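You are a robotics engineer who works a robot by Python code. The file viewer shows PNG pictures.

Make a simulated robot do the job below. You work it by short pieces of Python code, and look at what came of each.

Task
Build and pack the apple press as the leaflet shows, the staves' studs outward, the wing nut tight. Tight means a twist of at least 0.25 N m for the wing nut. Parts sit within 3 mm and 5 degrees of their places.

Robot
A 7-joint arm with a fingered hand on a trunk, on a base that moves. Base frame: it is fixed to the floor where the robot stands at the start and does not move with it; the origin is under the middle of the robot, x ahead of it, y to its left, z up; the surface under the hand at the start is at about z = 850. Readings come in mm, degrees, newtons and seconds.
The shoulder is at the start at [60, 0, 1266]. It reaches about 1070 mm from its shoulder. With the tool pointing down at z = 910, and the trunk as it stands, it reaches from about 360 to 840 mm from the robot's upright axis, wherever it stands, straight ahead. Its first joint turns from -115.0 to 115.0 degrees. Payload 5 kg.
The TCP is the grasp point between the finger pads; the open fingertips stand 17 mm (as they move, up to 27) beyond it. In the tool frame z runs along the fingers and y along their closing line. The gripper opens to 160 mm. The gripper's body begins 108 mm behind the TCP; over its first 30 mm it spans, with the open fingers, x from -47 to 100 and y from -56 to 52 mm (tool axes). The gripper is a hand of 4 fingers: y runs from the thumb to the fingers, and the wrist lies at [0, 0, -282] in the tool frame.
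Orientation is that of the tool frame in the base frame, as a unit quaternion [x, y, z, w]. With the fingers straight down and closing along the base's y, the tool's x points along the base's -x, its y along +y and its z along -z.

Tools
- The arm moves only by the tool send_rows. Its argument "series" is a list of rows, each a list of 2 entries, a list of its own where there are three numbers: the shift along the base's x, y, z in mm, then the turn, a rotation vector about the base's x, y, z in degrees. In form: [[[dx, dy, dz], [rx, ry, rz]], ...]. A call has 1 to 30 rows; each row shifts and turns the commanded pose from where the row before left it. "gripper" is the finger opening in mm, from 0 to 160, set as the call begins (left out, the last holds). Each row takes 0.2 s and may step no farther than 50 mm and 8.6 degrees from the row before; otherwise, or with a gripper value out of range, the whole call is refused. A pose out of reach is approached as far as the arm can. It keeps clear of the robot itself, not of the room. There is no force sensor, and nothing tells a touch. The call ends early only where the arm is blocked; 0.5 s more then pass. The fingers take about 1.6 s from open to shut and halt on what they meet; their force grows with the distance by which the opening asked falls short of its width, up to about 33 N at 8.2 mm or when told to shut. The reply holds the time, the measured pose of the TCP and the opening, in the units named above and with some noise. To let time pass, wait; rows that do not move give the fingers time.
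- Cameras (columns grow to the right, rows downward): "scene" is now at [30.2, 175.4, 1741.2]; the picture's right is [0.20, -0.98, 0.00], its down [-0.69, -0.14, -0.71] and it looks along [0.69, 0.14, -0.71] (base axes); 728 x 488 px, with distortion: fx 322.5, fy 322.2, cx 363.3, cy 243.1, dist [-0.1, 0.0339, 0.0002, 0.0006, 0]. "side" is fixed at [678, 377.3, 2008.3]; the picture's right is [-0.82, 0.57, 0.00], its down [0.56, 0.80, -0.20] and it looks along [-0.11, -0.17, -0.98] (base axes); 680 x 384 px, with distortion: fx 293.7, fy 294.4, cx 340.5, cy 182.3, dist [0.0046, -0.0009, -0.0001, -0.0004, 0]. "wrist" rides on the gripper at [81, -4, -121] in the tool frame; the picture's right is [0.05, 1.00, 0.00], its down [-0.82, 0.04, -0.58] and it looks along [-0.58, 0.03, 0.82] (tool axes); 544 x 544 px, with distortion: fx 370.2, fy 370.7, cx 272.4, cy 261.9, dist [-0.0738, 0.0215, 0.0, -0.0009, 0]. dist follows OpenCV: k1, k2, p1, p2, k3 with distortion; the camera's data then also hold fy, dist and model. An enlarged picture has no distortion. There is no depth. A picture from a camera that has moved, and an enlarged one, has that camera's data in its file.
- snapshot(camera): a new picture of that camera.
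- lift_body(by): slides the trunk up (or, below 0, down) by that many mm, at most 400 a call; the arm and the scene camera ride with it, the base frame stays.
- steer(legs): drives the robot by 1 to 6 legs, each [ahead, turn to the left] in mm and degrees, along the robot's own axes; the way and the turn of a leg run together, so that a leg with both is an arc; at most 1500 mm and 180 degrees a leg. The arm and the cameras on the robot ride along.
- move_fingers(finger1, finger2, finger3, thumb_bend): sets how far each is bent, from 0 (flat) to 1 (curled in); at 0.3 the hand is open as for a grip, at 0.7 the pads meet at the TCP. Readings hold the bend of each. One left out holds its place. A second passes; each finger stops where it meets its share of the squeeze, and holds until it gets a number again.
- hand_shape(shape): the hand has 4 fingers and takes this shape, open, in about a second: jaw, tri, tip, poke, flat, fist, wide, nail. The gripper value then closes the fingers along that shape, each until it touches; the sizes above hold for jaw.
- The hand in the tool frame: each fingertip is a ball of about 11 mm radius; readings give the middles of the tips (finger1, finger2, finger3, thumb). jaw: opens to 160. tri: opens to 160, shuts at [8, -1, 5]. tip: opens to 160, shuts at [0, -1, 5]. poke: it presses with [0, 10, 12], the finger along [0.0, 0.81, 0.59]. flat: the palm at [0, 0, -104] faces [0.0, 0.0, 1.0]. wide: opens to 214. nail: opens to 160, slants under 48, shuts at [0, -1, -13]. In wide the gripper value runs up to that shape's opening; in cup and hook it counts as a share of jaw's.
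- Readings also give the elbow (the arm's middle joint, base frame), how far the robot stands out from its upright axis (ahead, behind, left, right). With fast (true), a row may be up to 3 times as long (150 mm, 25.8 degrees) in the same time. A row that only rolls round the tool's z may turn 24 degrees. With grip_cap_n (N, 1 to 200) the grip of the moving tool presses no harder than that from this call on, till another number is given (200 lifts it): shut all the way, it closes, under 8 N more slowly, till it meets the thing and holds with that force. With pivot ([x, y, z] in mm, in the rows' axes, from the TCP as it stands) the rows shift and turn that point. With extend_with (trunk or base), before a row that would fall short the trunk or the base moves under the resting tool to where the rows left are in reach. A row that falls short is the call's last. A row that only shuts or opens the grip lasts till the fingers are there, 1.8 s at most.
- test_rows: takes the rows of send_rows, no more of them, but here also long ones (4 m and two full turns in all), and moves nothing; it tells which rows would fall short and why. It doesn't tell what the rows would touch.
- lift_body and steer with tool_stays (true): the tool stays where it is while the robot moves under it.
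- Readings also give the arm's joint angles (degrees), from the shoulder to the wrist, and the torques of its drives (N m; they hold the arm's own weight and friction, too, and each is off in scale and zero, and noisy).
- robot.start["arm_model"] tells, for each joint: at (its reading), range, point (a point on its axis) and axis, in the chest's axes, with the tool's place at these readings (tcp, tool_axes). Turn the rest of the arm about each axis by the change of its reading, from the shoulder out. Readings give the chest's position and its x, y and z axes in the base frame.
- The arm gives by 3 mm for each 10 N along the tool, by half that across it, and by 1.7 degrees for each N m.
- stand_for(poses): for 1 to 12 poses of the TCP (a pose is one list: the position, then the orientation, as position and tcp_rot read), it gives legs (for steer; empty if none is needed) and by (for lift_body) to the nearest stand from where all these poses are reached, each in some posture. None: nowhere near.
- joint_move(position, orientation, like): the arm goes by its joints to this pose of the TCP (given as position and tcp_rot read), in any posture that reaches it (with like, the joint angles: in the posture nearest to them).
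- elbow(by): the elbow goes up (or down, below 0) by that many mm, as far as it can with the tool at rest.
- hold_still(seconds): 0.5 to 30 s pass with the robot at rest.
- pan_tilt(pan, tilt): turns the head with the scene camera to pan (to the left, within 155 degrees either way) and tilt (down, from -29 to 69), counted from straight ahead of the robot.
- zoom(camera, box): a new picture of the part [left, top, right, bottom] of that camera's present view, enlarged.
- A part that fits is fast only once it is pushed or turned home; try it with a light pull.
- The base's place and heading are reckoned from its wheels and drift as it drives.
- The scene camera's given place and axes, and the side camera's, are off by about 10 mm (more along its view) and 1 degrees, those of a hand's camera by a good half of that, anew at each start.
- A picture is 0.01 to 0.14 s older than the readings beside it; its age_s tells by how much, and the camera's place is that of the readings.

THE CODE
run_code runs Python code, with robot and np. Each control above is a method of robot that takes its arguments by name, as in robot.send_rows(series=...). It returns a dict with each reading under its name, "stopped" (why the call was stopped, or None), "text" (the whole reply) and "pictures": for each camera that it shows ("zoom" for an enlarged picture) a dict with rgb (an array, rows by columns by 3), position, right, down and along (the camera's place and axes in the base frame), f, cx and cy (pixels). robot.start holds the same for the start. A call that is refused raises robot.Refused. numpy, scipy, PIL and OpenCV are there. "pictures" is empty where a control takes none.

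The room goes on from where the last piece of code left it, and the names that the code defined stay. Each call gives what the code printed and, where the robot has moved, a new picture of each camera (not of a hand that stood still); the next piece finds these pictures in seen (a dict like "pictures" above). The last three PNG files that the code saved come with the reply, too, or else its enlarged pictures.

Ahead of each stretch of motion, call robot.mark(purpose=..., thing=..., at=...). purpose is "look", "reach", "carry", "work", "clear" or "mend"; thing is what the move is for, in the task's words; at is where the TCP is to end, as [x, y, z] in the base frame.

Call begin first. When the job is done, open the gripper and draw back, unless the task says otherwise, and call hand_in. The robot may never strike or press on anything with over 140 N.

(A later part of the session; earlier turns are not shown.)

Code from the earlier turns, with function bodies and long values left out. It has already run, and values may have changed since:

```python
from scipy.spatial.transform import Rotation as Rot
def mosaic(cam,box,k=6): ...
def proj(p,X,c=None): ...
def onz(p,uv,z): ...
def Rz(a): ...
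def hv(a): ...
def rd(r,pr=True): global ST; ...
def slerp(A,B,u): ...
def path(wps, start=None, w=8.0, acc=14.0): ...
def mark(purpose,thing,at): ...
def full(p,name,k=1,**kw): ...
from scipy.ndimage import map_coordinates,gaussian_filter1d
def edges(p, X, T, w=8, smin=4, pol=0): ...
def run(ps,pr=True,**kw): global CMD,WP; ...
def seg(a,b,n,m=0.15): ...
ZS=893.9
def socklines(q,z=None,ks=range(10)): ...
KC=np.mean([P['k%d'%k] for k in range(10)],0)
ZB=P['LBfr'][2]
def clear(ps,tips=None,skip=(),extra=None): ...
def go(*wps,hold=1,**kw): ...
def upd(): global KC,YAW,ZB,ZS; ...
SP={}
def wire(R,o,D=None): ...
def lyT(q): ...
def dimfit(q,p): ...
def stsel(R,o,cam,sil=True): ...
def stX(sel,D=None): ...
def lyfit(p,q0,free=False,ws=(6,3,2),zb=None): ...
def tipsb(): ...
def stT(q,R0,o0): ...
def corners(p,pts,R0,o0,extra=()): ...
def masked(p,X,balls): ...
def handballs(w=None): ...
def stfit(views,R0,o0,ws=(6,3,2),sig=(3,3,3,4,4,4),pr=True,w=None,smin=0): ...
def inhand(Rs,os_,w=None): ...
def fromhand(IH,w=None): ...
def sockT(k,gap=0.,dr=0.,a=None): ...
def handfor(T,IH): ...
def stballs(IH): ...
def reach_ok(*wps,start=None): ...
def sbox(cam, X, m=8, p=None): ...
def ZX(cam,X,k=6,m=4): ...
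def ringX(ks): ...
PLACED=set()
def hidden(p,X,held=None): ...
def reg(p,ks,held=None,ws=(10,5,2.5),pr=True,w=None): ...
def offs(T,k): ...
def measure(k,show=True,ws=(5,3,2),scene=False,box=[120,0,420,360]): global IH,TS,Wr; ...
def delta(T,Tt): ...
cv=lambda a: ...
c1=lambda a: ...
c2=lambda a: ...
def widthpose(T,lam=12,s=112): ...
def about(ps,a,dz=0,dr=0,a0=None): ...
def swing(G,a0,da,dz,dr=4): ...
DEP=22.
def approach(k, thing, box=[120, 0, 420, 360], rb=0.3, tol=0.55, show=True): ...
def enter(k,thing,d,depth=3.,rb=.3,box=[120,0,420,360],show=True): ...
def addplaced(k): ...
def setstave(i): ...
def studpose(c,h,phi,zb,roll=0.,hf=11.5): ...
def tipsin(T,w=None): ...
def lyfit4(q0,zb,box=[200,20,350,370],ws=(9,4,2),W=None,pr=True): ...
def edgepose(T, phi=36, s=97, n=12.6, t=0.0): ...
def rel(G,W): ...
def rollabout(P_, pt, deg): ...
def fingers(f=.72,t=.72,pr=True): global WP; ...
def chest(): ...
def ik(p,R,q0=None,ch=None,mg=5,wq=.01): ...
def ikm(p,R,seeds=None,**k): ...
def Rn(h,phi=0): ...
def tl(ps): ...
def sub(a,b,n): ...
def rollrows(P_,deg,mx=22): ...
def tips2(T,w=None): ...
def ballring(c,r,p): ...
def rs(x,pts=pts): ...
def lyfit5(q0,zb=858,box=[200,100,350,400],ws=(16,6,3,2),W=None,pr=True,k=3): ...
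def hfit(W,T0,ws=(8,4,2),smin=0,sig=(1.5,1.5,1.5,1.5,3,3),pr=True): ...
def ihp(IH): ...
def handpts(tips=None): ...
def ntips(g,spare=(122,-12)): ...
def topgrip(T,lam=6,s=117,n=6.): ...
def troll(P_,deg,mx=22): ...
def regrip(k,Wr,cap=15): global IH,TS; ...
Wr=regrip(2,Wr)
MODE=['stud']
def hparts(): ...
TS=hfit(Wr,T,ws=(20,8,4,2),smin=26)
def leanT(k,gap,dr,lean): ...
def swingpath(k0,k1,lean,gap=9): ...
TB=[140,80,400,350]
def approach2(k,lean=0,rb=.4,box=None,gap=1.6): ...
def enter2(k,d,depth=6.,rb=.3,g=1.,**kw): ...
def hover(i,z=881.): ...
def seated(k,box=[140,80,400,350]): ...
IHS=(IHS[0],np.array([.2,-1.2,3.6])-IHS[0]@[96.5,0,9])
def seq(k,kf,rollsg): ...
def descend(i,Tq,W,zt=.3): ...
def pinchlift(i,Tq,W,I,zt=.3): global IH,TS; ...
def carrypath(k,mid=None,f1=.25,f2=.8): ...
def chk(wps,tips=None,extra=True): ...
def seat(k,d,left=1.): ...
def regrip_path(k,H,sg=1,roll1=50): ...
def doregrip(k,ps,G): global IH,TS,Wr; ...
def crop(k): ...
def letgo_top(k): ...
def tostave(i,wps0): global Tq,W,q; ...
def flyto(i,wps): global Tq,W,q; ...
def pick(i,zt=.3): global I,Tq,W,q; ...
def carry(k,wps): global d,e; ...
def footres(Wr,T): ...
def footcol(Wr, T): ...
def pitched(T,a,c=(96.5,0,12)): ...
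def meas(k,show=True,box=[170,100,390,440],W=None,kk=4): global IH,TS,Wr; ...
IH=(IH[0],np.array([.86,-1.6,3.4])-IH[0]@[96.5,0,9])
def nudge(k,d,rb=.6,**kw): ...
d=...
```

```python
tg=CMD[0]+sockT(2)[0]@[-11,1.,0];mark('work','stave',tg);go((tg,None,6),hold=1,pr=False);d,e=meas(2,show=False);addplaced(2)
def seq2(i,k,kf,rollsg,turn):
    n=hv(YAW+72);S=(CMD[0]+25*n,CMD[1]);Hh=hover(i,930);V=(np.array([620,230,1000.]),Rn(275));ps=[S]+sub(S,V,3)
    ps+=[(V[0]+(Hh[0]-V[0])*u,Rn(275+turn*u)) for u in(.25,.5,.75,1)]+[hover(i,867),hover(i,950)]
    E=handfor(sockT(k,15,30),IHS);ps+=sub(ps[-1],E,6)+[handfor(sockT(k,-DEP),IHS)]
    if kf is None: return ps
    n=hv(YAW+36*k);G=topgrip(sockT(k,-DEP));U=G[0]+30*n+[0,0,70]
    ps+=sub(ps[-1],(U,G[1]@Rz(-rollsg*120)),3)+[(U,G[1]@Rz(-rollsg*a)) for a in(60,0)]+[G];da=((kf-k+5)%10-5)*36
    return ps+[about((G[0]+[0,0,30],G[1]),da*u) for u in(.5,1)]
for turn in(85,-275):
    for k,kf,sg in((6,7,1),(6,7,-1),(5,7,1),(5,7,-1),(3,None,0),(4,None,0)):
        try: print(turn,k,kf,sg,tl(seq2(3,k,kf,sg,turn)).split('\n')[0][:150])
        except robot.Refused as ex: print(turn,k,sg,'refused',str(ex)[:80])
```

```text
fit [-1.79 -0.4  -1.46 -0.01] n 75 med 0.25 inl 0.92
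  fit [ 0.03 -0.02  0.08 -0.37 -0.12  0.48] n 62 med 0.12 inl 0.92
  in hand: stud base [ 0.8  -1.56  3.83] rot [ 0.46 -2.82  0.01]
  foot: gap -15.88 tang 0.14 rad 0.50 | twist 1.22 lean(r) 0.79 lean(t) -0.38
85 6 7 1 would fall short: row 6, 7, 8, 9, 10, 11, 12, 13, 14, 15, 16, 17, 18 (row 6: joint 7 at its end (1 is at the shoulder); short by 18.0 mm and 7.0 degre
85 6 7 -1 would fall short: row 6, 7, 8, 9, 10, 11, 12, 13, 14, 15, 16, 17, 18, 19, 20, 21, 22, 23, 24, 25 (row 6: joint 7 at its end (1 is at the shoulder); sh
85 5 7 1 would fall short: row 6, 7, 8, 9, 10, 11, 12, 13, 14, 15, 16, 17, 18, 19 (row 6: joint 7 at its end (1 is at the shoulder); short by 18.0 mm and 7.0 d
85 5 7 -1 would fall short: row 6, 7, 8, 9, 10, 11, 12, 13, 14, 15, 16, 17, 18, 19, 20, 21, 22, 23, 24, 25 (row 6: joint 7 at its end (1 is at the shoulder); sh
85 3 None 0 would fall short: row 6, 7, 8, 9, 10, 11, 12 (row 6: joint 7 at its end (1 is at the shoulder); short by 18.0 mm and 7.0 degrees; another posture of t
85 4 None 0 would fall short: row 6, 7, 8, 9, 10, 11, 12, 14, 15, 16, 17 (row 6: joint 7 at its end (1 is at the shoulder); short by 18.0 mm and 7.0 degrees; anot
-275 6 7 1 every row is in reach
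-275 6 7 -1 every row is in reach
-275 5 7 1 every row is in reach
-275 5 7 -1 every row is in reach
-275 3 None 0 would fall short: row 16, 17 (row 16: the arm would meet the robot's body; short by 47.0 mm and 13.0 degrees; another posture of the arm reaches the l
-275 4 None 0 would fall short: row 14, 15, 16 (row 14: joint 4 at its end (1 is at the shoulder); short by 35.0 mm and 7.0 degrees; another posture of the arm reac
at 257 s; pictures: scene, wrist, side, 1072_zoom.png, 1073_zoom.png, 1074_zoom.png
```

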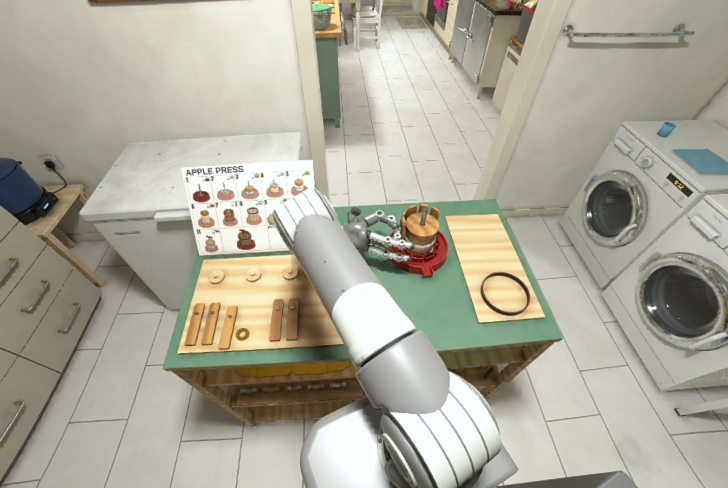

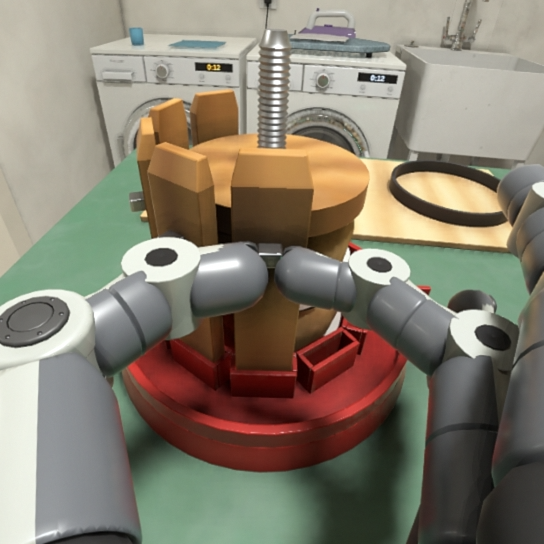

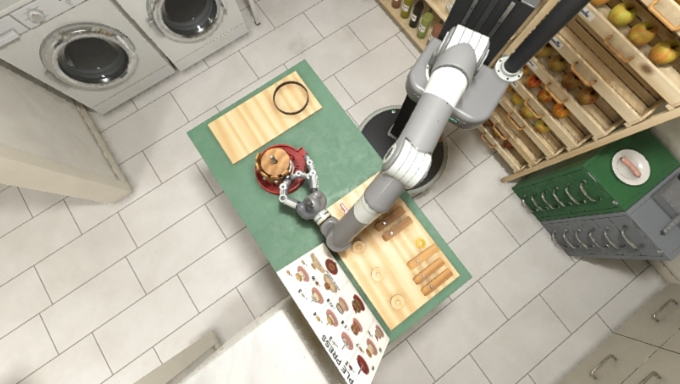

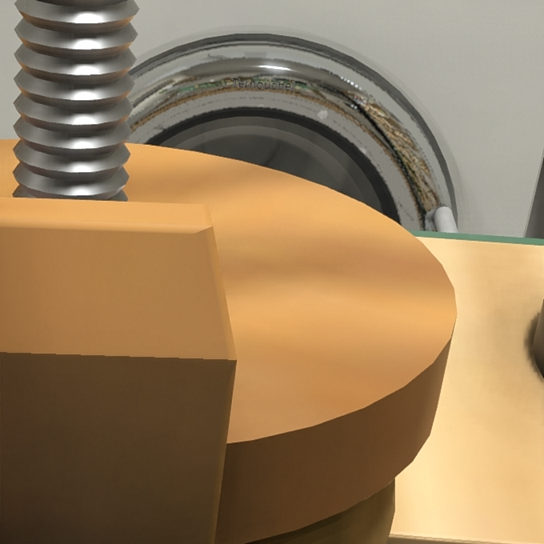

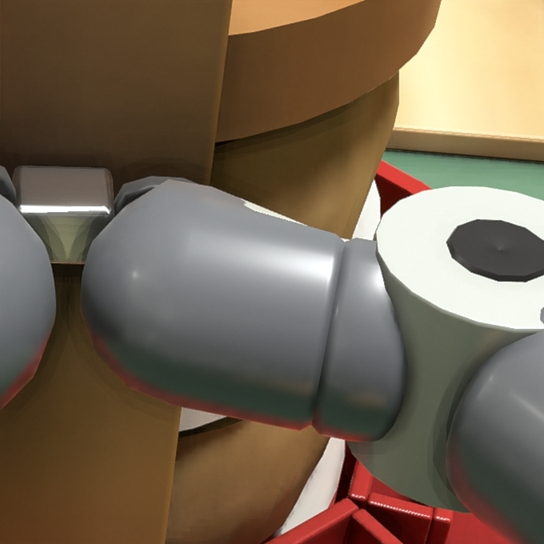

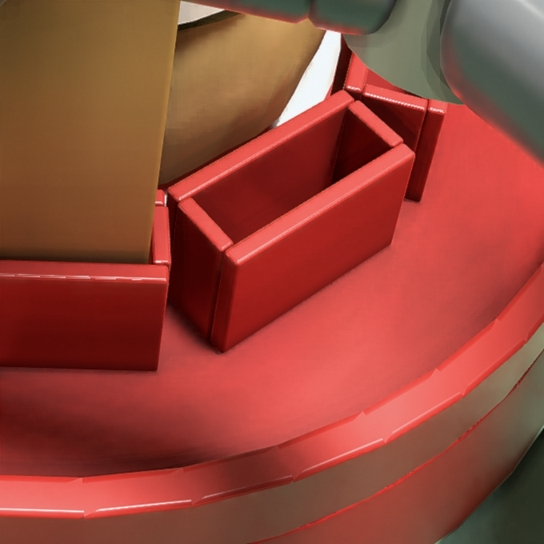

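```python
n=hv(YAW+72);H=CMD;Hh=hover(3);V=np.array([600,250,985.])
ps=[(H[0]+[0,0,.05],H[1]),(H[0]+n*.3,H[1])]+path([(H[0]+22*n,H[1],14,10),(H[0]+60*n+[-25,0,22],slerp(H[1],Rn(215),.35),30,25),(V,Rn(215),30)])
ps+=troll(ps[-1],155);print(np.degrees(np.arctan2(ps[-1][1][1,0],ps[-1][1][0,0])))
ps+=path([(Hh[0]+[8,-8,45],Hh[1],40,25),(Hh[0],Hh[1],18)],start=ps[-1]);clear(ps[3:],ntips(16));print(len(ps),tl([ps[i] for i in np.linspace(0,len(ps)-1,30).round().astype(int)])[:60])
```

```text
60.00000000000005
clear 37 {'sd4': (11.1, 36, [0.0, -40.0, -19.0]), 'sd3': (11.7, 36, [0.0, 17.0, -11.0]), 'st3': (15.3, 36, [0.0, 17.0, -11.0]), 'st4': (17.1, 36, [0.0, -28.0, -15.0]), 'table': (23.1, 36, [0.0, 17.0, -11.0])}
40 every row is in reach
fingertips at the last pose, as now be
at 257 s; pictures: scene, wrist, side
```

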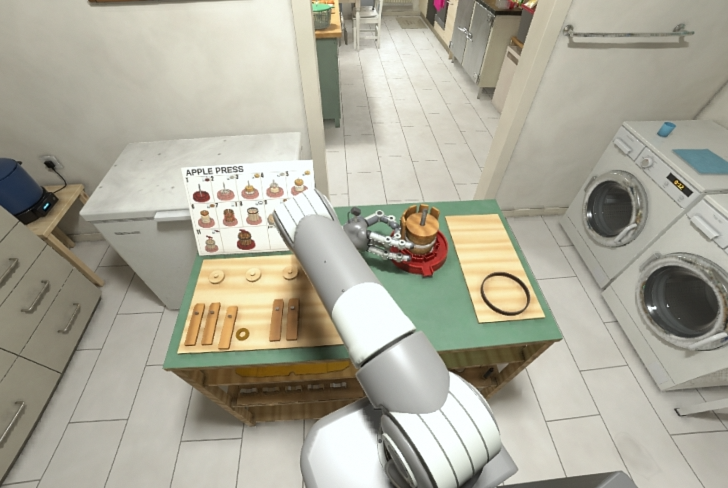

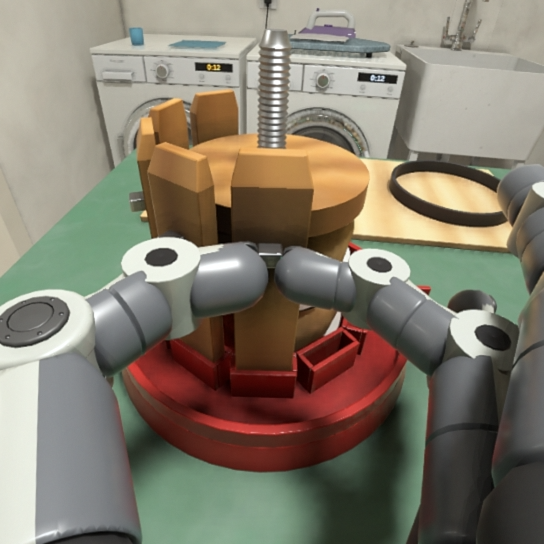

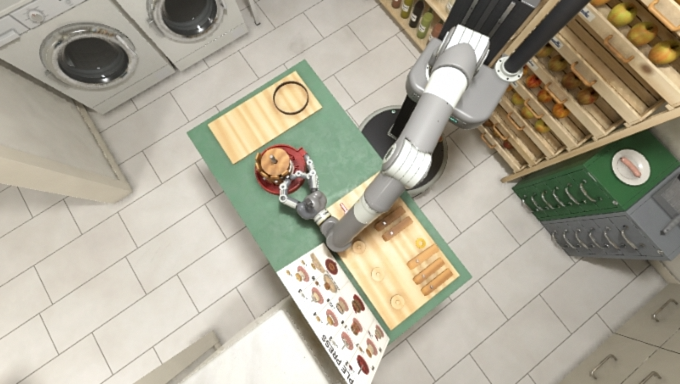

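```python
S1=mosaic('scene',[180,290,320,360],6);L=[]
for i in(3,4,6,7,8): L+=wire(*lyT(SP[i]))
full(S1,'a.png',1.7,lines=L)
```

```text
at 257 s; pictures: a.png
```

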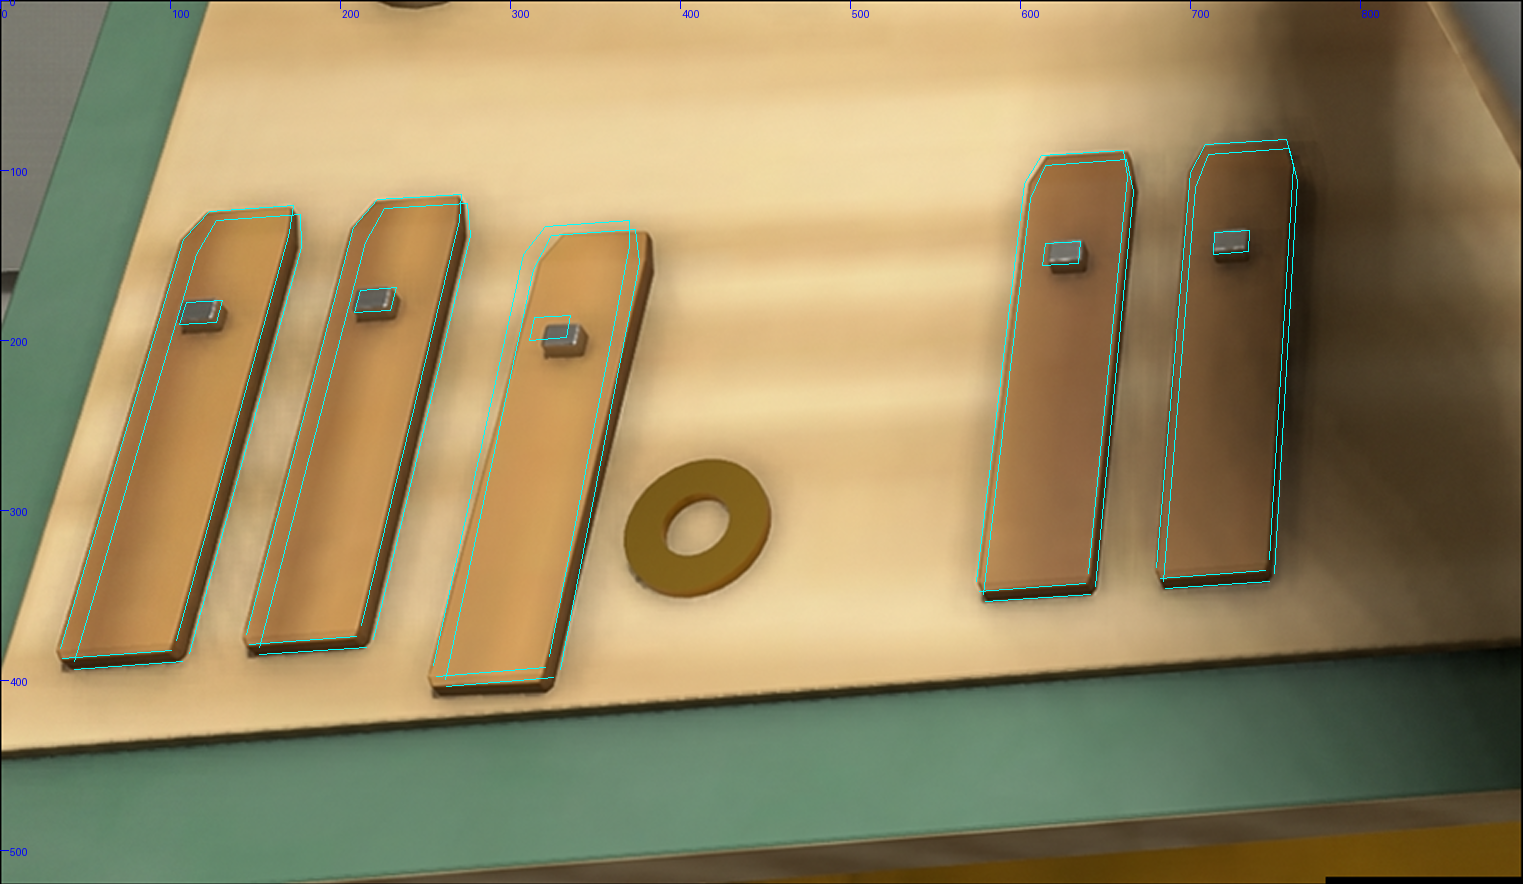

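```python
a=onz(S1,(331,195),ZB+16);b=onz(S1,(289,402),ZB+8);h=np.degrees(np.arctan2(a[1]-b[1],a[0]-b[0]));print(a,b,h,SP[6]);SP[6]=np.r_[a[:2]-.5*hv(h)[:2],h];setstave(6)
mark('clear','stave',ps[5][0]);run(ps[:16],gripper=16.,pr=False)
mark('reach','stave',Hh[0]);run(ps[16:]+[ps[-1]]*2,gripper=14.)
q,Tq,W=lyfit5(SP[3],box=[170,100,380,410],k=4,ws=(30,12,4,2));tips2(Tq,W);full(W,'a.png',.6,lines=wire(*Tq))
S2=ZX('scene',np.array([[620,-90,880],[780,80,1050],[620,80,880],[780,-90,880]]));L=[]
for k in PLACED: L+=wire(*sockT(k,-DEP))
full(S2,'b.png',1.5,lines=L)
```

```text
[475.47 593.84 873.74] [377.77 595.61 865.74] -1.0369238297087304 [476.91 597.55   0.74]
t 266.8 stop None pos [492.2, 404.2, 881.9] rot [1.0, -0.001, -0.001, 0.0] gap 13.3 nail 
 tips [[30.3, 122.1, -12.4], [-0.3, 18.2, -11.0], [-30.4, 125.0, -15.0], [0.3, -19.7, -13.8]] bend [0.03, 0.71, 0.01, 0.58] 
 q [-20.5, 45.9, -10.2, 111.6, 11.2, 27.9, 100.9] tau [-0.3, -26.1, -1.53, -6.93, 0.23, -0.18, 0.03] trunk [24.4, 114.3, 1266.5]
 rows 26 hand [491.78 404.91 880.81] err [ 0.74 -2.08 -0.19] [ 0.03 -0.   -0.24]
  fit [489.75 407.67   0.39 857.78] n 68 med 0.09 inl 1.0
  tips (s,t,n): finger [ 97.89 -20.98  34.02] thumb [98.13 16.92 36.84]
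at 267 s; pictures: scene, wrist, side, a.png, b.png
```

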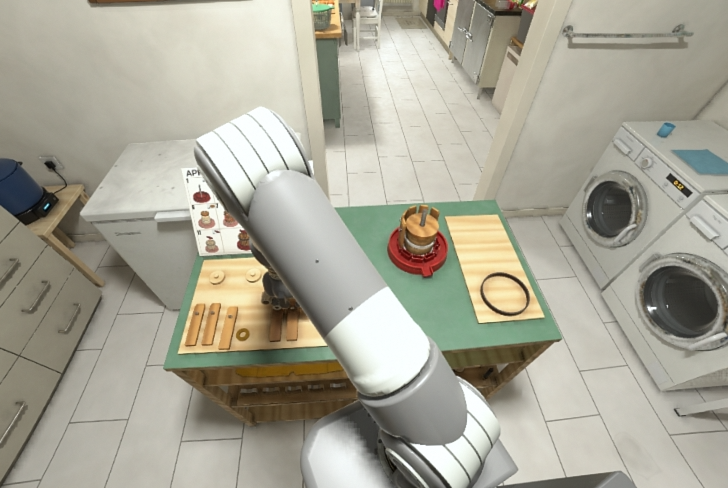

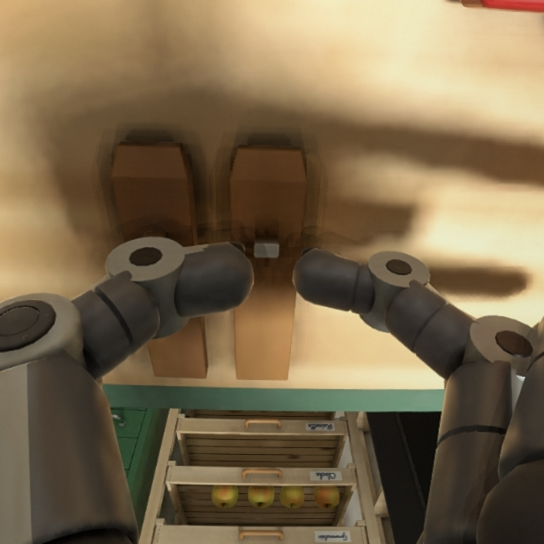

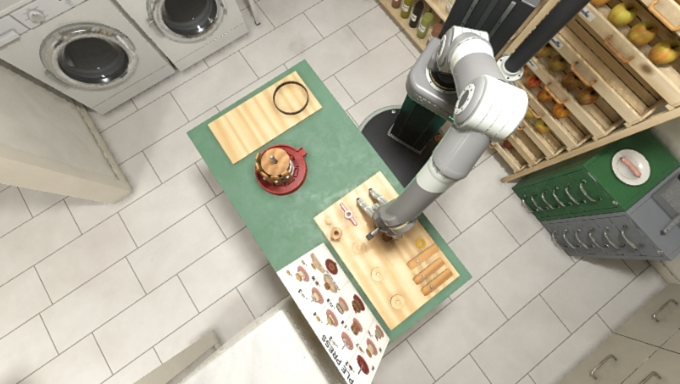

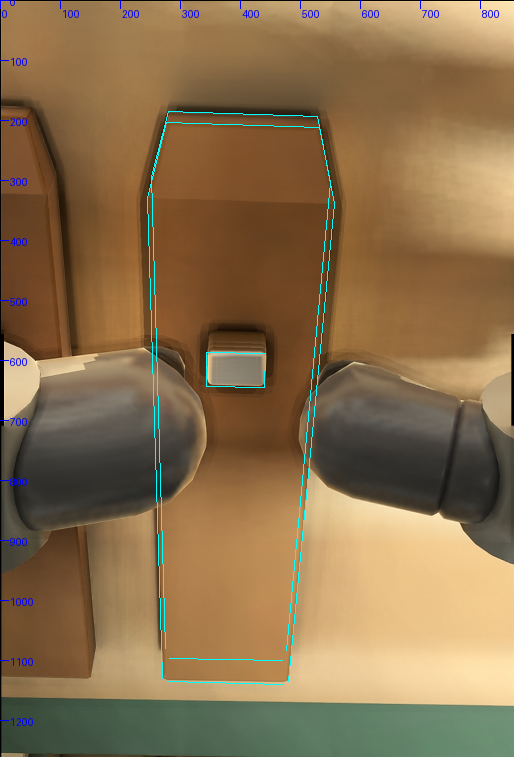

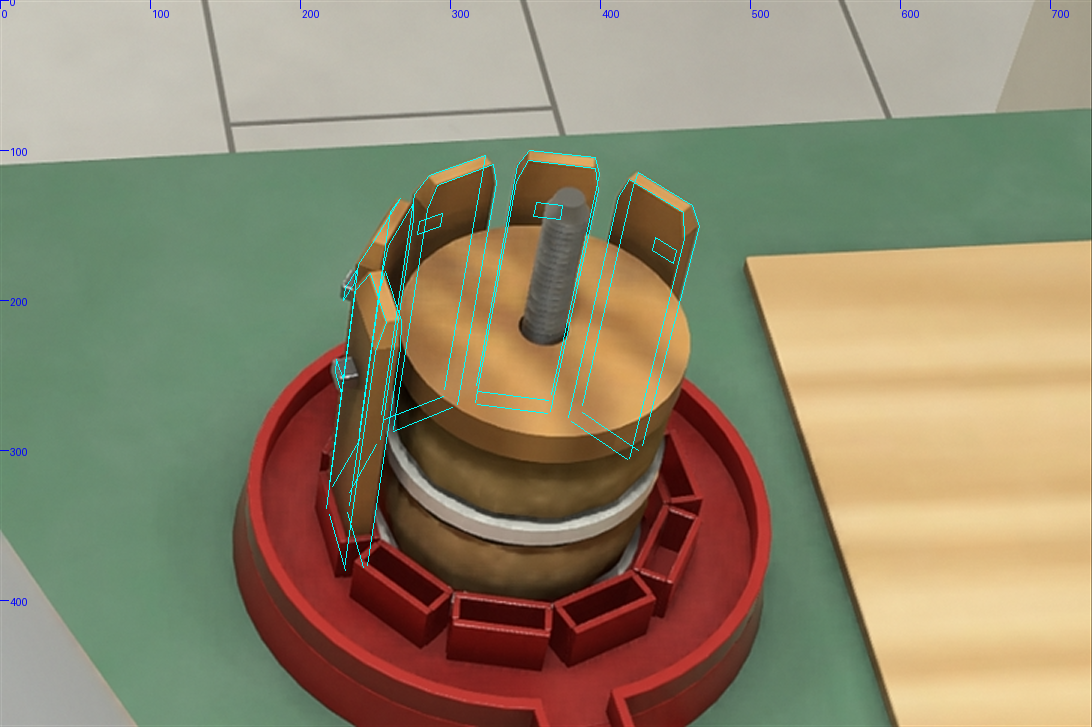

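```python
if pick(3,1.1):
    wps=carrypath(5,mid=[555,60,1030],f1=.12,f2=.55);print(chk(wps))
```

```text
fit [490.33 407.61   0.3  857.37] n 70 med 0.14 inl 1.0
  in hand: stud base [ 0.66 -0.83  2.59] rot [ 0.11 -0.09  0.32]
[-0.42, -25.97, -1.89, -7.03, 0.21, -0.18, 0.0]
gap 1.2 [-0.1, 10.7, -10.8] [-0.2, -15.4, -14.0]
  fit [ 0.49  0.45  0.54 -0.21 -2.92  0.59] n 84 med 0.16 inl 0.94
  in hand: stud base [ 0.81 -1.63  3.01] rot [-0.23 -7.12  0.58]
foot z 865.4
clear 19 {'sockets': (7.0, 18, [-90.0, 10.0, 19.0]), 'stack': (8.3, 18, [-90.0, -1.0, 19.0]), 'tray': (14.5, 18, [-90.0, 10.0, 19.0])}
[874, 889, 904, 917, 922, 924, 926, 929, 932, 935, 939, 942, 941, 935, 928, 923, 920, 916, 907, 900]
True
at 270 s; pictures: scene, wrist, side, a.png
```

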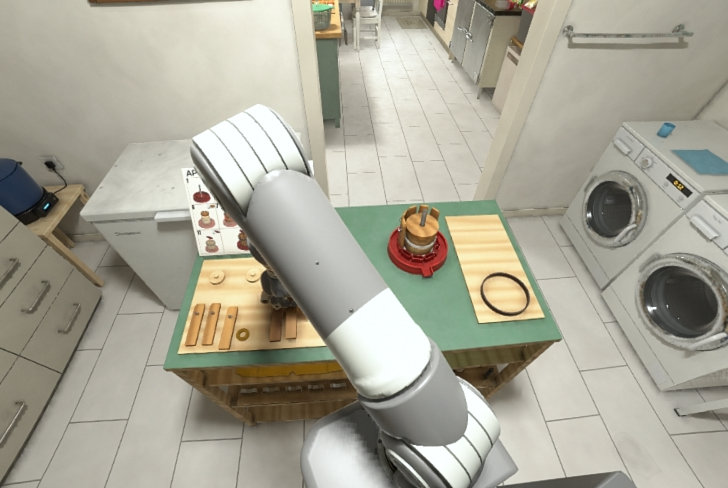

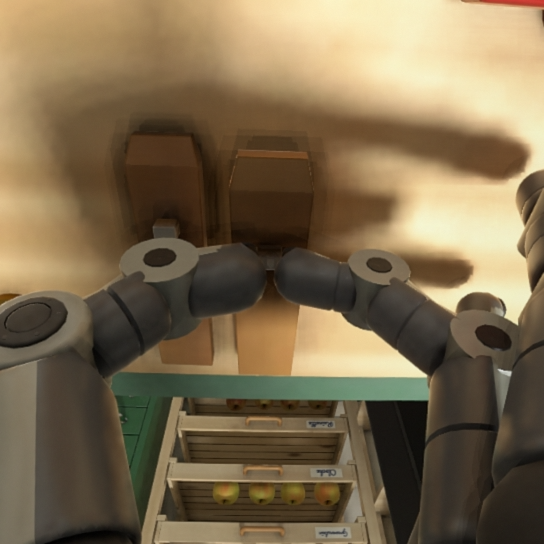

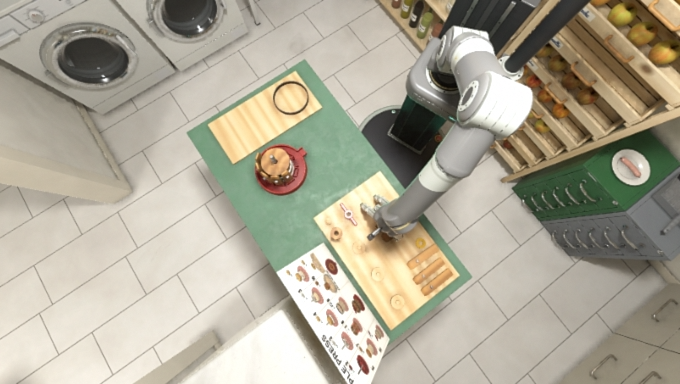

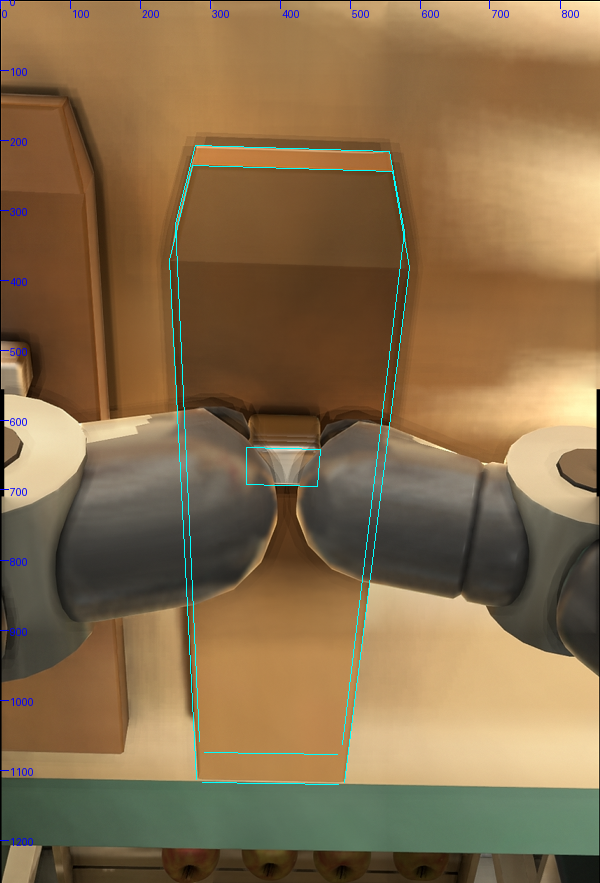

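```python
def approach2(k,lean=0,rb=.4,box=None,gap=1.6):
    B=delta(TS,leanT(k,gap,rb,lean));mark('carry','stave',B[0]);go((B[0]+[0,0,3],B[1],5,2),(B[0],B[1],3),hold=1,pr=False)
    r=meas(k,**({'box':box} if box else {}));crop(k);return r
def carry(k,wps):
    global d,e
    ps=path(wps);ps=[ps[i] for i in np.linspace(0,len(ps)-1,min(len(ps),28)).round().astype(int)];t=tl(ps+[handfor(sockT(k,-10),IH),handfor(sockT(k,-DEP),IH)])
    if not t.startswith('every'): print(t);return False
    mark('carry','stave',wps[-1][0]);go(*wps,hold=2);print(ST['elbow']);d,e=meas(k)
    if abs(d[0]-8)<5 and abs(d[1])<6 and abs(d[2])<7: d,e=approach2(k,0,.6,gap=2.);return True
carry(5,wps)
```

```text
t 274.6 stop None pos [637.3, -33.3, 996.6] rot [0.736, 0.144, 0.647, -0.137] gap 1.1 nail 
 tips [[29.4, 100.4, 3.0], [-0.2, 10.2, -10.3], [-30.4, 95.8, 3.5], [-0.2, -15.4, -14.0]] bend [0.23, 0.74, 0.27, 0.86] 
 q [74.5, 61.0, 10.3, 117.8, -45.3, -87.6, 115.1] tau [-0.97, -25.21, 3.62, -3.88, 0.22, -1.64, -0.09] trunk [24.4, 114.0, 1266.5]
 rows 22 hand [636.92 -32.52 996.69] err [1.49 0.09 0.17] [0.23 0.38 0.03]
[300.6, -145.1, 1423.4]
  fit [-0.48  0.09 -0.92  0.01] n 138 med 0.28 inl 0.9
  fit [-0.31  0.04 -0.53 -0.82  0.17 -0.29] n 70 med 0.15 inl 0.99
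  wood ends at s = 2.2 (first 6.0)
  in hand: stud base [ 0.63 -1.64  3.57] rot [-1.03 -8.27  0.23]
  foot: gap 8.94 tang 0.28 rad -2.35 | twist -0.80 lean(r) 0.88 lean(t) -0.66
  fit [ 1.01  0.41 -0.75  0.08] n 126 med 0.31 inl 0.94
  fit [-0.01  0.   -0.03 -0.    0.02 -0.  ] n 71 med 0.14 inl 1.0
  wood ends at s = 2.1 (first 2.1)
  in hand: stud base [ 0.63 -1.64  3.6 ] rot [-1.03 -8.25  0.23]
  foot: gap 2.84 tang -1.32 rad -0.66 | twist -0.08 lean(r) 0.67 lean(t) 0.23
at 275 s; pictures: scene, wrist, side, a.png, b.png
```

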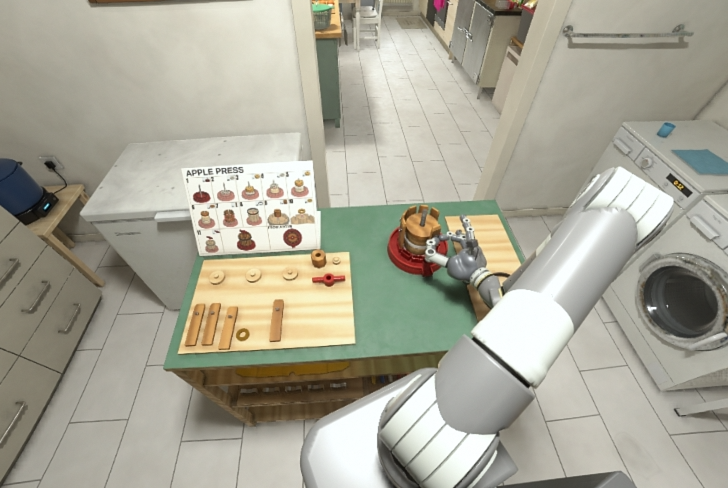

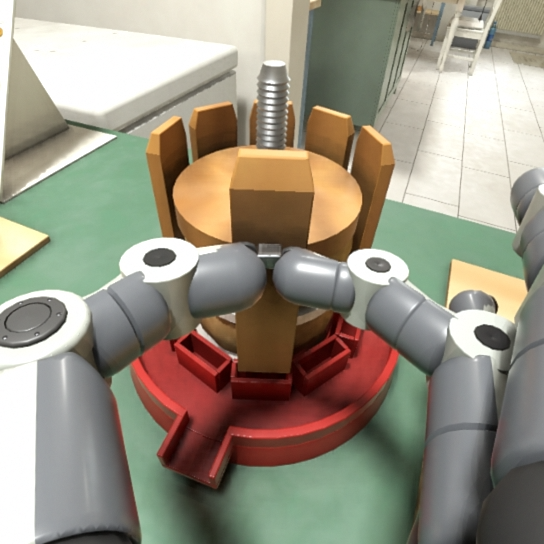

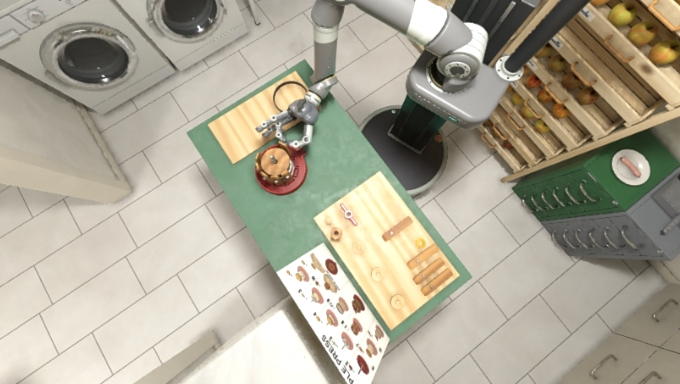

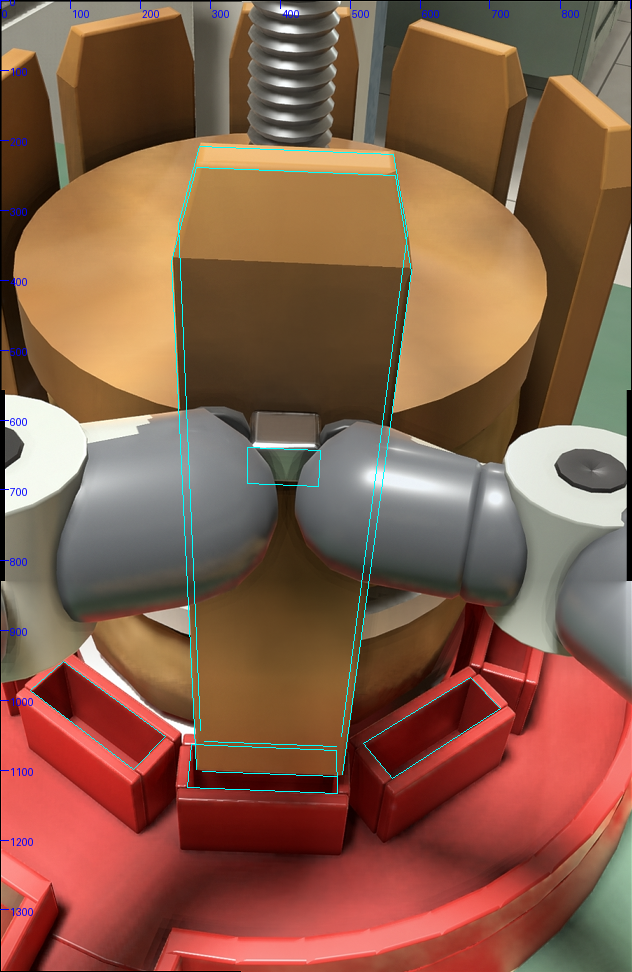

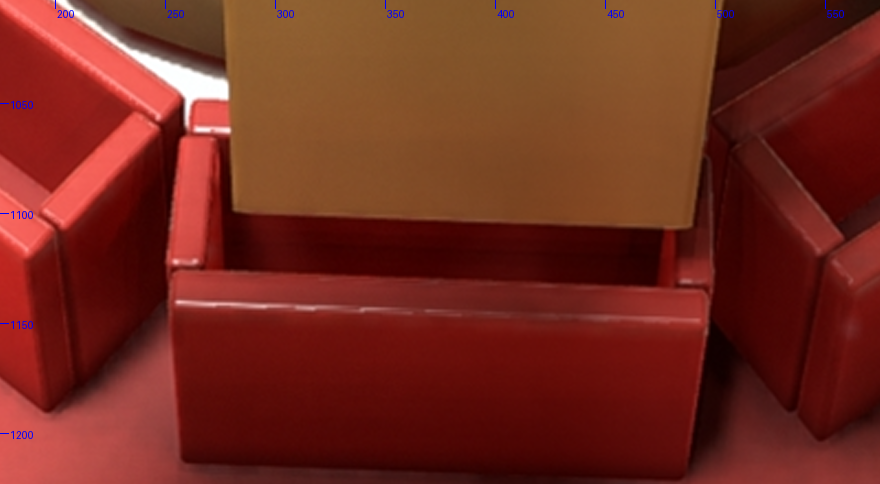

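```python
def nudge(k,d,rb=.6,**kw):
    tg=CMD[0]+sockT(k)[0]@[min(0,1.5-d[0]),-.9*d[1],.9*(rb-d[2])];mark('carry','stave',tg);go((tg,None,3),hold=1,pr=False);r=meas(k,**kw);crop(k);return r
def insert(k,rb=.6,left=1.):
    global d,e
    for _ in range(2):
        if max(abs(d[1]),abs(d[2]-rb))>.9: d,e=nudge(k,d,rb)
    if max(abs(d[1]),abs(d[2]-rb))>1.: return False
    d,e=enter2(k,d,4.5,rb,g=.6)
    if d[0]>-3: return False
    d,e=seat(k,d,left);addplaced(k);return d[0]<-DEP+left+3
if insert(5):
    for sg in(1,-1):
        ps,G=regrip_path(5,CMD,sg);clear(ps,ntips(42));print(sg,tl(ps[::2]+[G]+[about((G[0]+[0,0,30],G[1]),72*u) for u in(.25,.5,.75,1)]+[about((G[0]+[0,0,10],G[1]),72)])[:200])
```

```text
fit [-0.26  0.17 -1.28 -0.08] n 120 med 0.27 inl 0.93
  fit [-0.01  0.01 -0.01 -0.02 -0.01 -0.  ] n 70 med 0.14 inl 0.99
  wood ends at s = 2.1 (first 2.1)
  in hand: stud base [ 0.62 -1.64  3.61] rot [-1.05 -8.26  0.22]
  foot: gap 1.81 tang 0.25 rad 0.46 | twist -0.07 lean(r) 0.55 lean(t) 0.15
 gap reading 1.1 err [ 1.17  1.16 -0.11]
  fit [-0.31  1.21 -0.82 -0.03] n 97 med 0.29 inl 0.94
  fit [ 0.5   0.01 -0.01 -0.21 -0.17  0.28] n 72 med 0.14 inl 0.94
  in hand: stud base [ 1.13 -1.65  3.55] rot [-1.28 -8.43  0.49]
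  foot: gap -5.44 tang 0.57 rad 0.96 | twist -0.24 lean(r) 0.76 lean(t) 0.33
  fit [-0.21  0.7  -2.32  0.04] n 76 med 0.4 inl 0.91
  fit [ 0.01 -0.    0.09  0.29  0.46 -0.26] n 64 med 0.16 inl 0.83
  in hand: stud base [ 1.1  -1.66  3.46] rot [-0.98 -7.97  0.25]
  foot: gap -20.75 tang -0.03 rad 0.97 | twist 0.05 lean(r) 0.32 lean(t) 0.09
clear 26 {'pl5': (5.7, 24, [0.0, 30.0, -11.0]), 'stack': (13.6, 25, [0.0, -34.0, -13.0]), 'spindle': (14.4, 16, [0.0, -63.0, -29.0]), 'ps5': (22.2, 0, [0.0, 30.0, -11.0])}
1 every row is in reach
fingertips at the last pose, as now bent (base frame): [[609.0, -105.0, 984.0], [697.0, -69.0, 997.0], [609.0, -45.0, 989.0], [722.0, -67.0, 999.0]]
clear 28 {'pl5': (5.7, 26, [0.0, 30.0, -11.0]), 'stack': (13.6, 27, [0.0, -34.0, -13.0]), 'ps5': (22.0, 0, [0.0, 30.0, -11.0])}
-1 every row is in reach
fingertips at the last pose, as now bent (base frame): [[609.0, -105.0, 984.0], [697.0, -69.0, 997.0], [609.0, -45.0, 989.0], [722.0, -67.0, 999.0]]
at 278 s; pictures: scene, wrist, side, b.png, a.png
```

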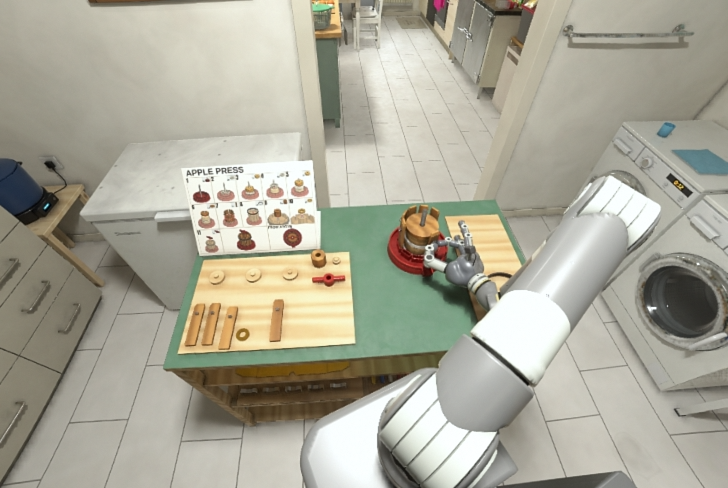

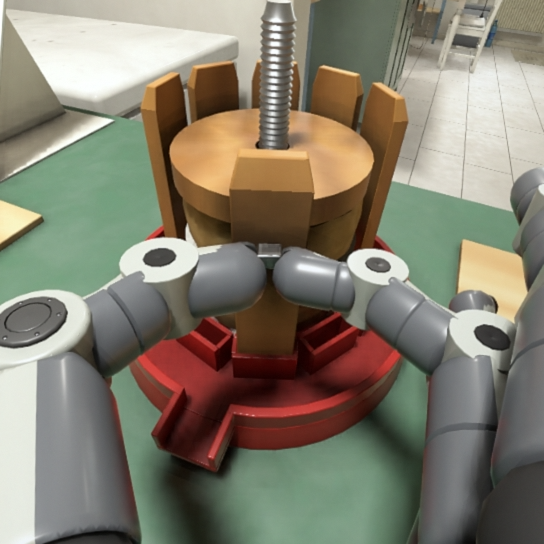

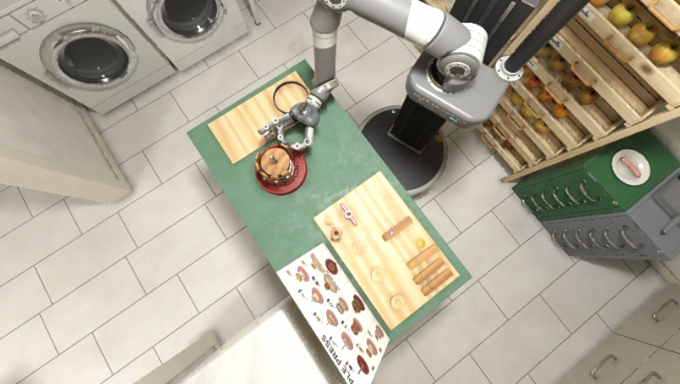

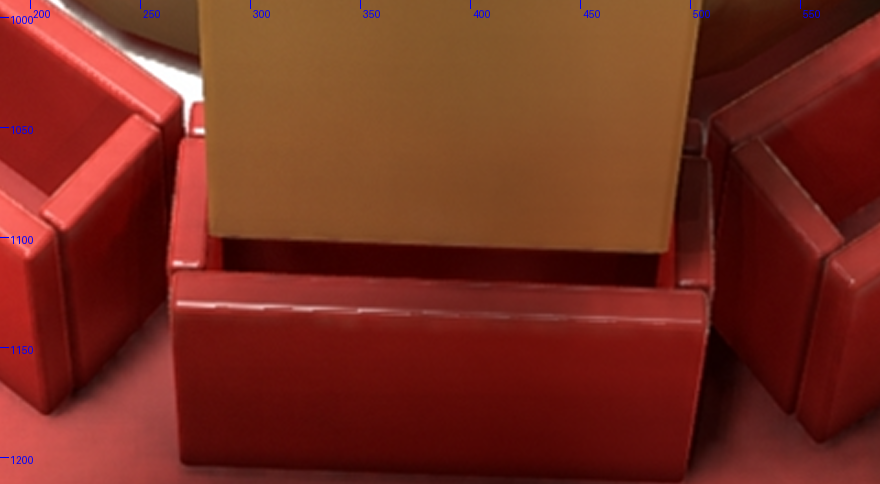

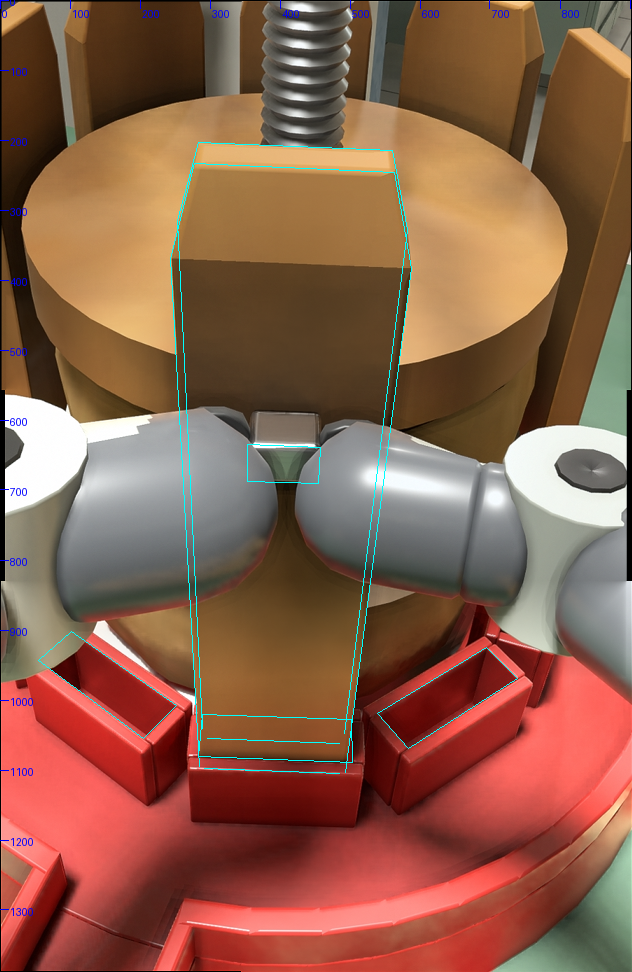

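```python
ps,G=regrip_path(5,CMD,1);E7=about((G[0]+[0,0,70],G[1]),72);Hh=hover(4)
t=tl(ps[::2]+[G]+[about((G[0]+[0,0,30],G[1]),72*u) for u in(.5,1)]+[E7]+sub(E7,(Hh[0]+[0,0,80],Hh[1]),5)+[Hh]);print(t[:200])
if t.startswith('every') and doregrip(5,ps,G):
    wps=swingpath(5,7,4.5);print(chk(wps));tp=[[30,95,4],ST['fingertips'][1],[-30,95,4],ST['fingertips'][3]]
    for e_,l in((6,4.5),(9,4.5),(9,5)): print(e_,l,end=' ');clear([handfor(leanT(7,-e_,0,l),IH)],tp)
```

```text
every row is in reach
fingertips at the last pose, as now bent (base frame): [[522.0, 355.0, 878.0], [492.0, 444.0, 893.0], [462.0, 359.0, 877.0], [492.0, 469.0, 896.0]]
t 286.1 stop None pos [643.0, -28.9, 983.5] rot [-0.197, 0.979, 0.029, 0.048] gap 40.8 nail 
 tips [[30.3, 123.2, -13.3], [0.4, 32.3, -12.0], [-30.4, 120.4, -12.5], [0.2, -34.2, -14.2]] bend [0.02, 0.64, 0.03, 0.5] 
 q [3.2, 54.7, -52.3, 98.2, 42.1, 65.6, 169.8] tau [-0.59, -25.66, -8.88, -7.75, 0.46, 0.03, 0.01] trunk [22.9, 113.8, 1265.6]
 rows 29 hand [643.08 -28.33 984.04] err [ 0.81 -2.21  0.46] [-0.11 -0.1  -0.24]
  fit [-0.05 -0.49  0.22  0.01] n 110 med 0.39 inl 0.81
  fit [-0.26 -0.43  0.34 -0.23  1.06  0.07] n 78 med 0.24 inl 0.86
  foot: gap -22.38 tang -0.58 rad 2.13 | twist -0.23 lean(r) -1.06 lean(t) 0.07
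  tips (s,t,n): finger [126.93  32.02   6.24] thumb [126.5  -34.51   6.2 ]
24.8 [[29.8, 109.2, -2.4], [0.0, 22.2, -12.5], [-29.3, 110.2, -3.2], [0.3, -26.2, -13.7]]
  fit [-0.27 -0.27  0.93  0.15] n 99 med 0.34 inl 0.74
  fit [ 0.38 -0.29  0.56  0.34 -0.74 -0.84] n 67 med 0.14 inl 0.93
  foot: gap -21.90 tang 0.59 rad 1.43 | twist 0.10 lean(r) -0.32 lean(t) -0.77
  tips (s,t,n): finger [117.6   24.07   5.17] thumb [117.66 -24.34   5.47]
clear 13 {'sockets': (-1.6, 0, [12.0, -15.0, 99.0]), 'pl8': (4.7, 12, [0.0, -26.0, -14.0]), 'tray': (5.9, 0, [12.0, -15.0, 99.0]), 'stack': (7.8, 11, [12.0, -5.0, 99.0]), 'ps8': (23.0, 12, [6.0, -14.0, 46.0])}
[881, 892, 899, 901, 904, 906, 906, 906, 906, 905, 904, 903, 902, 902]
True
6 4.5 clear 1 {'pl8': (-2.3, 0, [0.0, -32.0, -16.0]), 'stack': (22.5, 0, [0.0, -26.0, -14.0]), 'ps8': (24.9, 0, [0.0, -38.0, -17.0])}
9 4.5 clear 1 {'pl8': (-2.3, 0, [0.0, -32.0, -16.0]), 'stack': (20.5, 0, [0.0, -26.0, -14.0]), 'ps8': (22.1, 0, [0.0, -38.0, -17.0])}
9 5 clear 1 {'pl8': (-1.3, 0, [0.0, -32.0, -16.0]), 'stack': (21.2, 0, [0.0, -26.0, -14.0]), 'ps8': (22.3, 0, [0.0, -38.0, -17.0])}
at 288 s; pictures: scene, wrist, side, a.png
```

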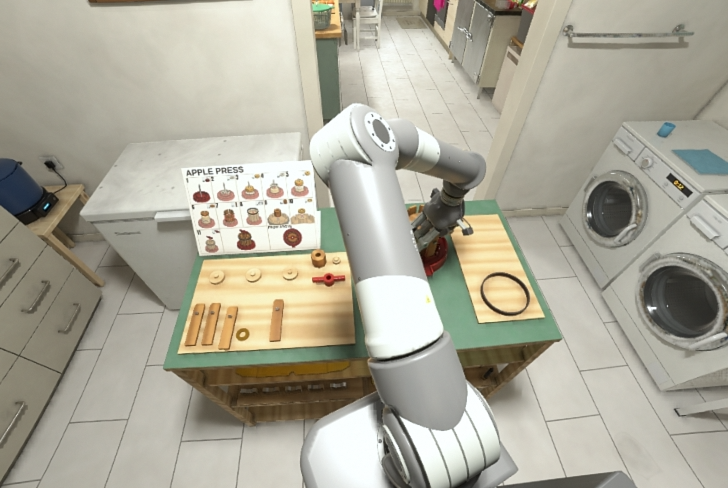

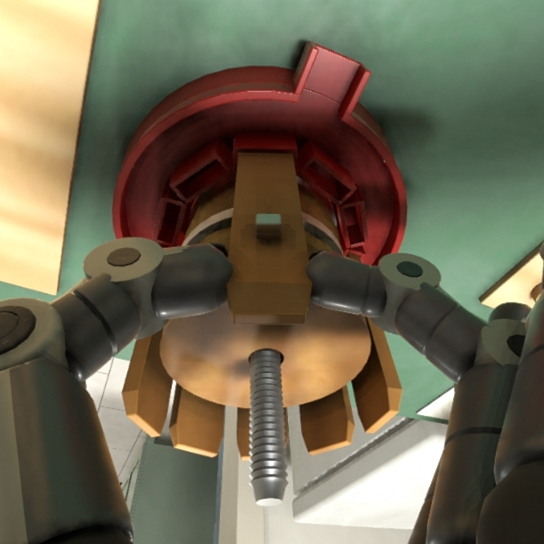

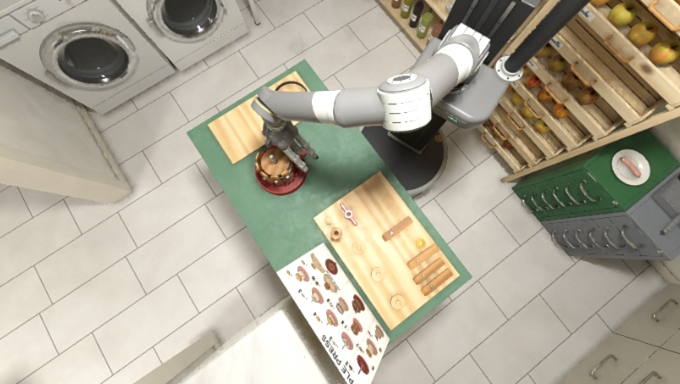

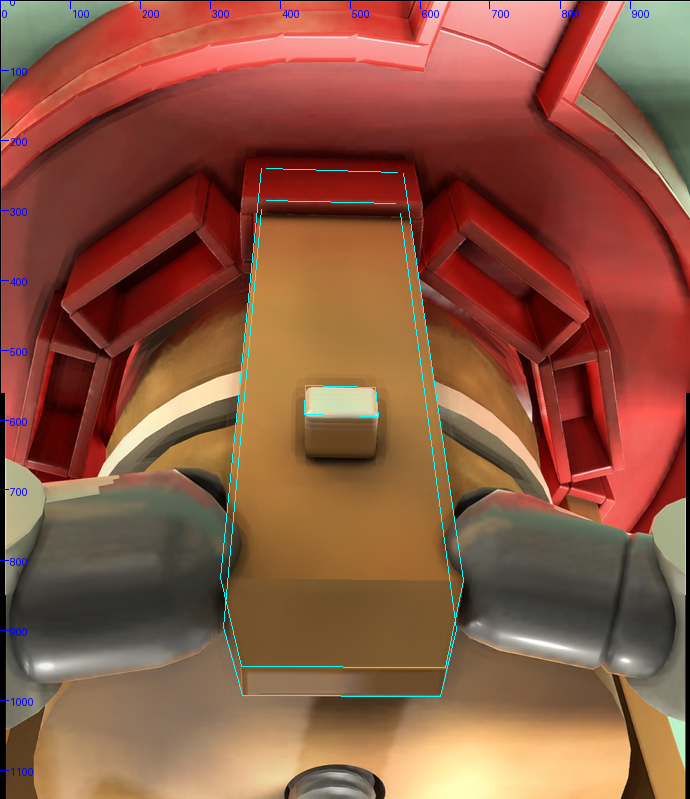

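```python
wps=swingpath(5,7,5);mark('carry','stave',wps[-1][0]);go(*wps,hold=2,pr=False);d,e=meas(7,box=TB)
if abs(d[0]-9)<5 and abs(d[1])<6 and abs(d[2])<7: d,e=approach2(7,5,1.,TB,gap=2.)
```

```text
fit [ 0.22  0.78 -0.65  0.13] n 94 med 0.35 inl 0.89
  fit [ 0.31  0.21  0.55  0.09 -0.37  0.49] n 91 med 0.17 inl 0.89
  wood ends at s = 1.9 (first 1.3)
  in hand: stud base [ 6.62 -2.15  7.09] rot [-119.04    1.57 -132.92]
  foot: gap 11.39 tang -1.35 rad 1.85 | twist -0.15 lean(r) 5.33 lean(t) 0.49
  fit [-1.28  0.38 -0.72 -0.04] n 90 med 0.53 inl 0.69
  fit [-0.31  0.05 -0.22  0.11  0.01  0.07] n 95 med 0.28 inl 0.95
  wood ends at s = 2.0 (first 2.1)
  in hand: stud base [ 6.44 -2.1   7.42] rot [-118.94    1.51 -132.84]
  foot: gap 1.07 tang -1.14 rad 0.72 | twist 0.07 lean(r) 4.70 lean(t) 0.41
at 293 s; pictures: scene, wrist, side, a.png, b.png
```

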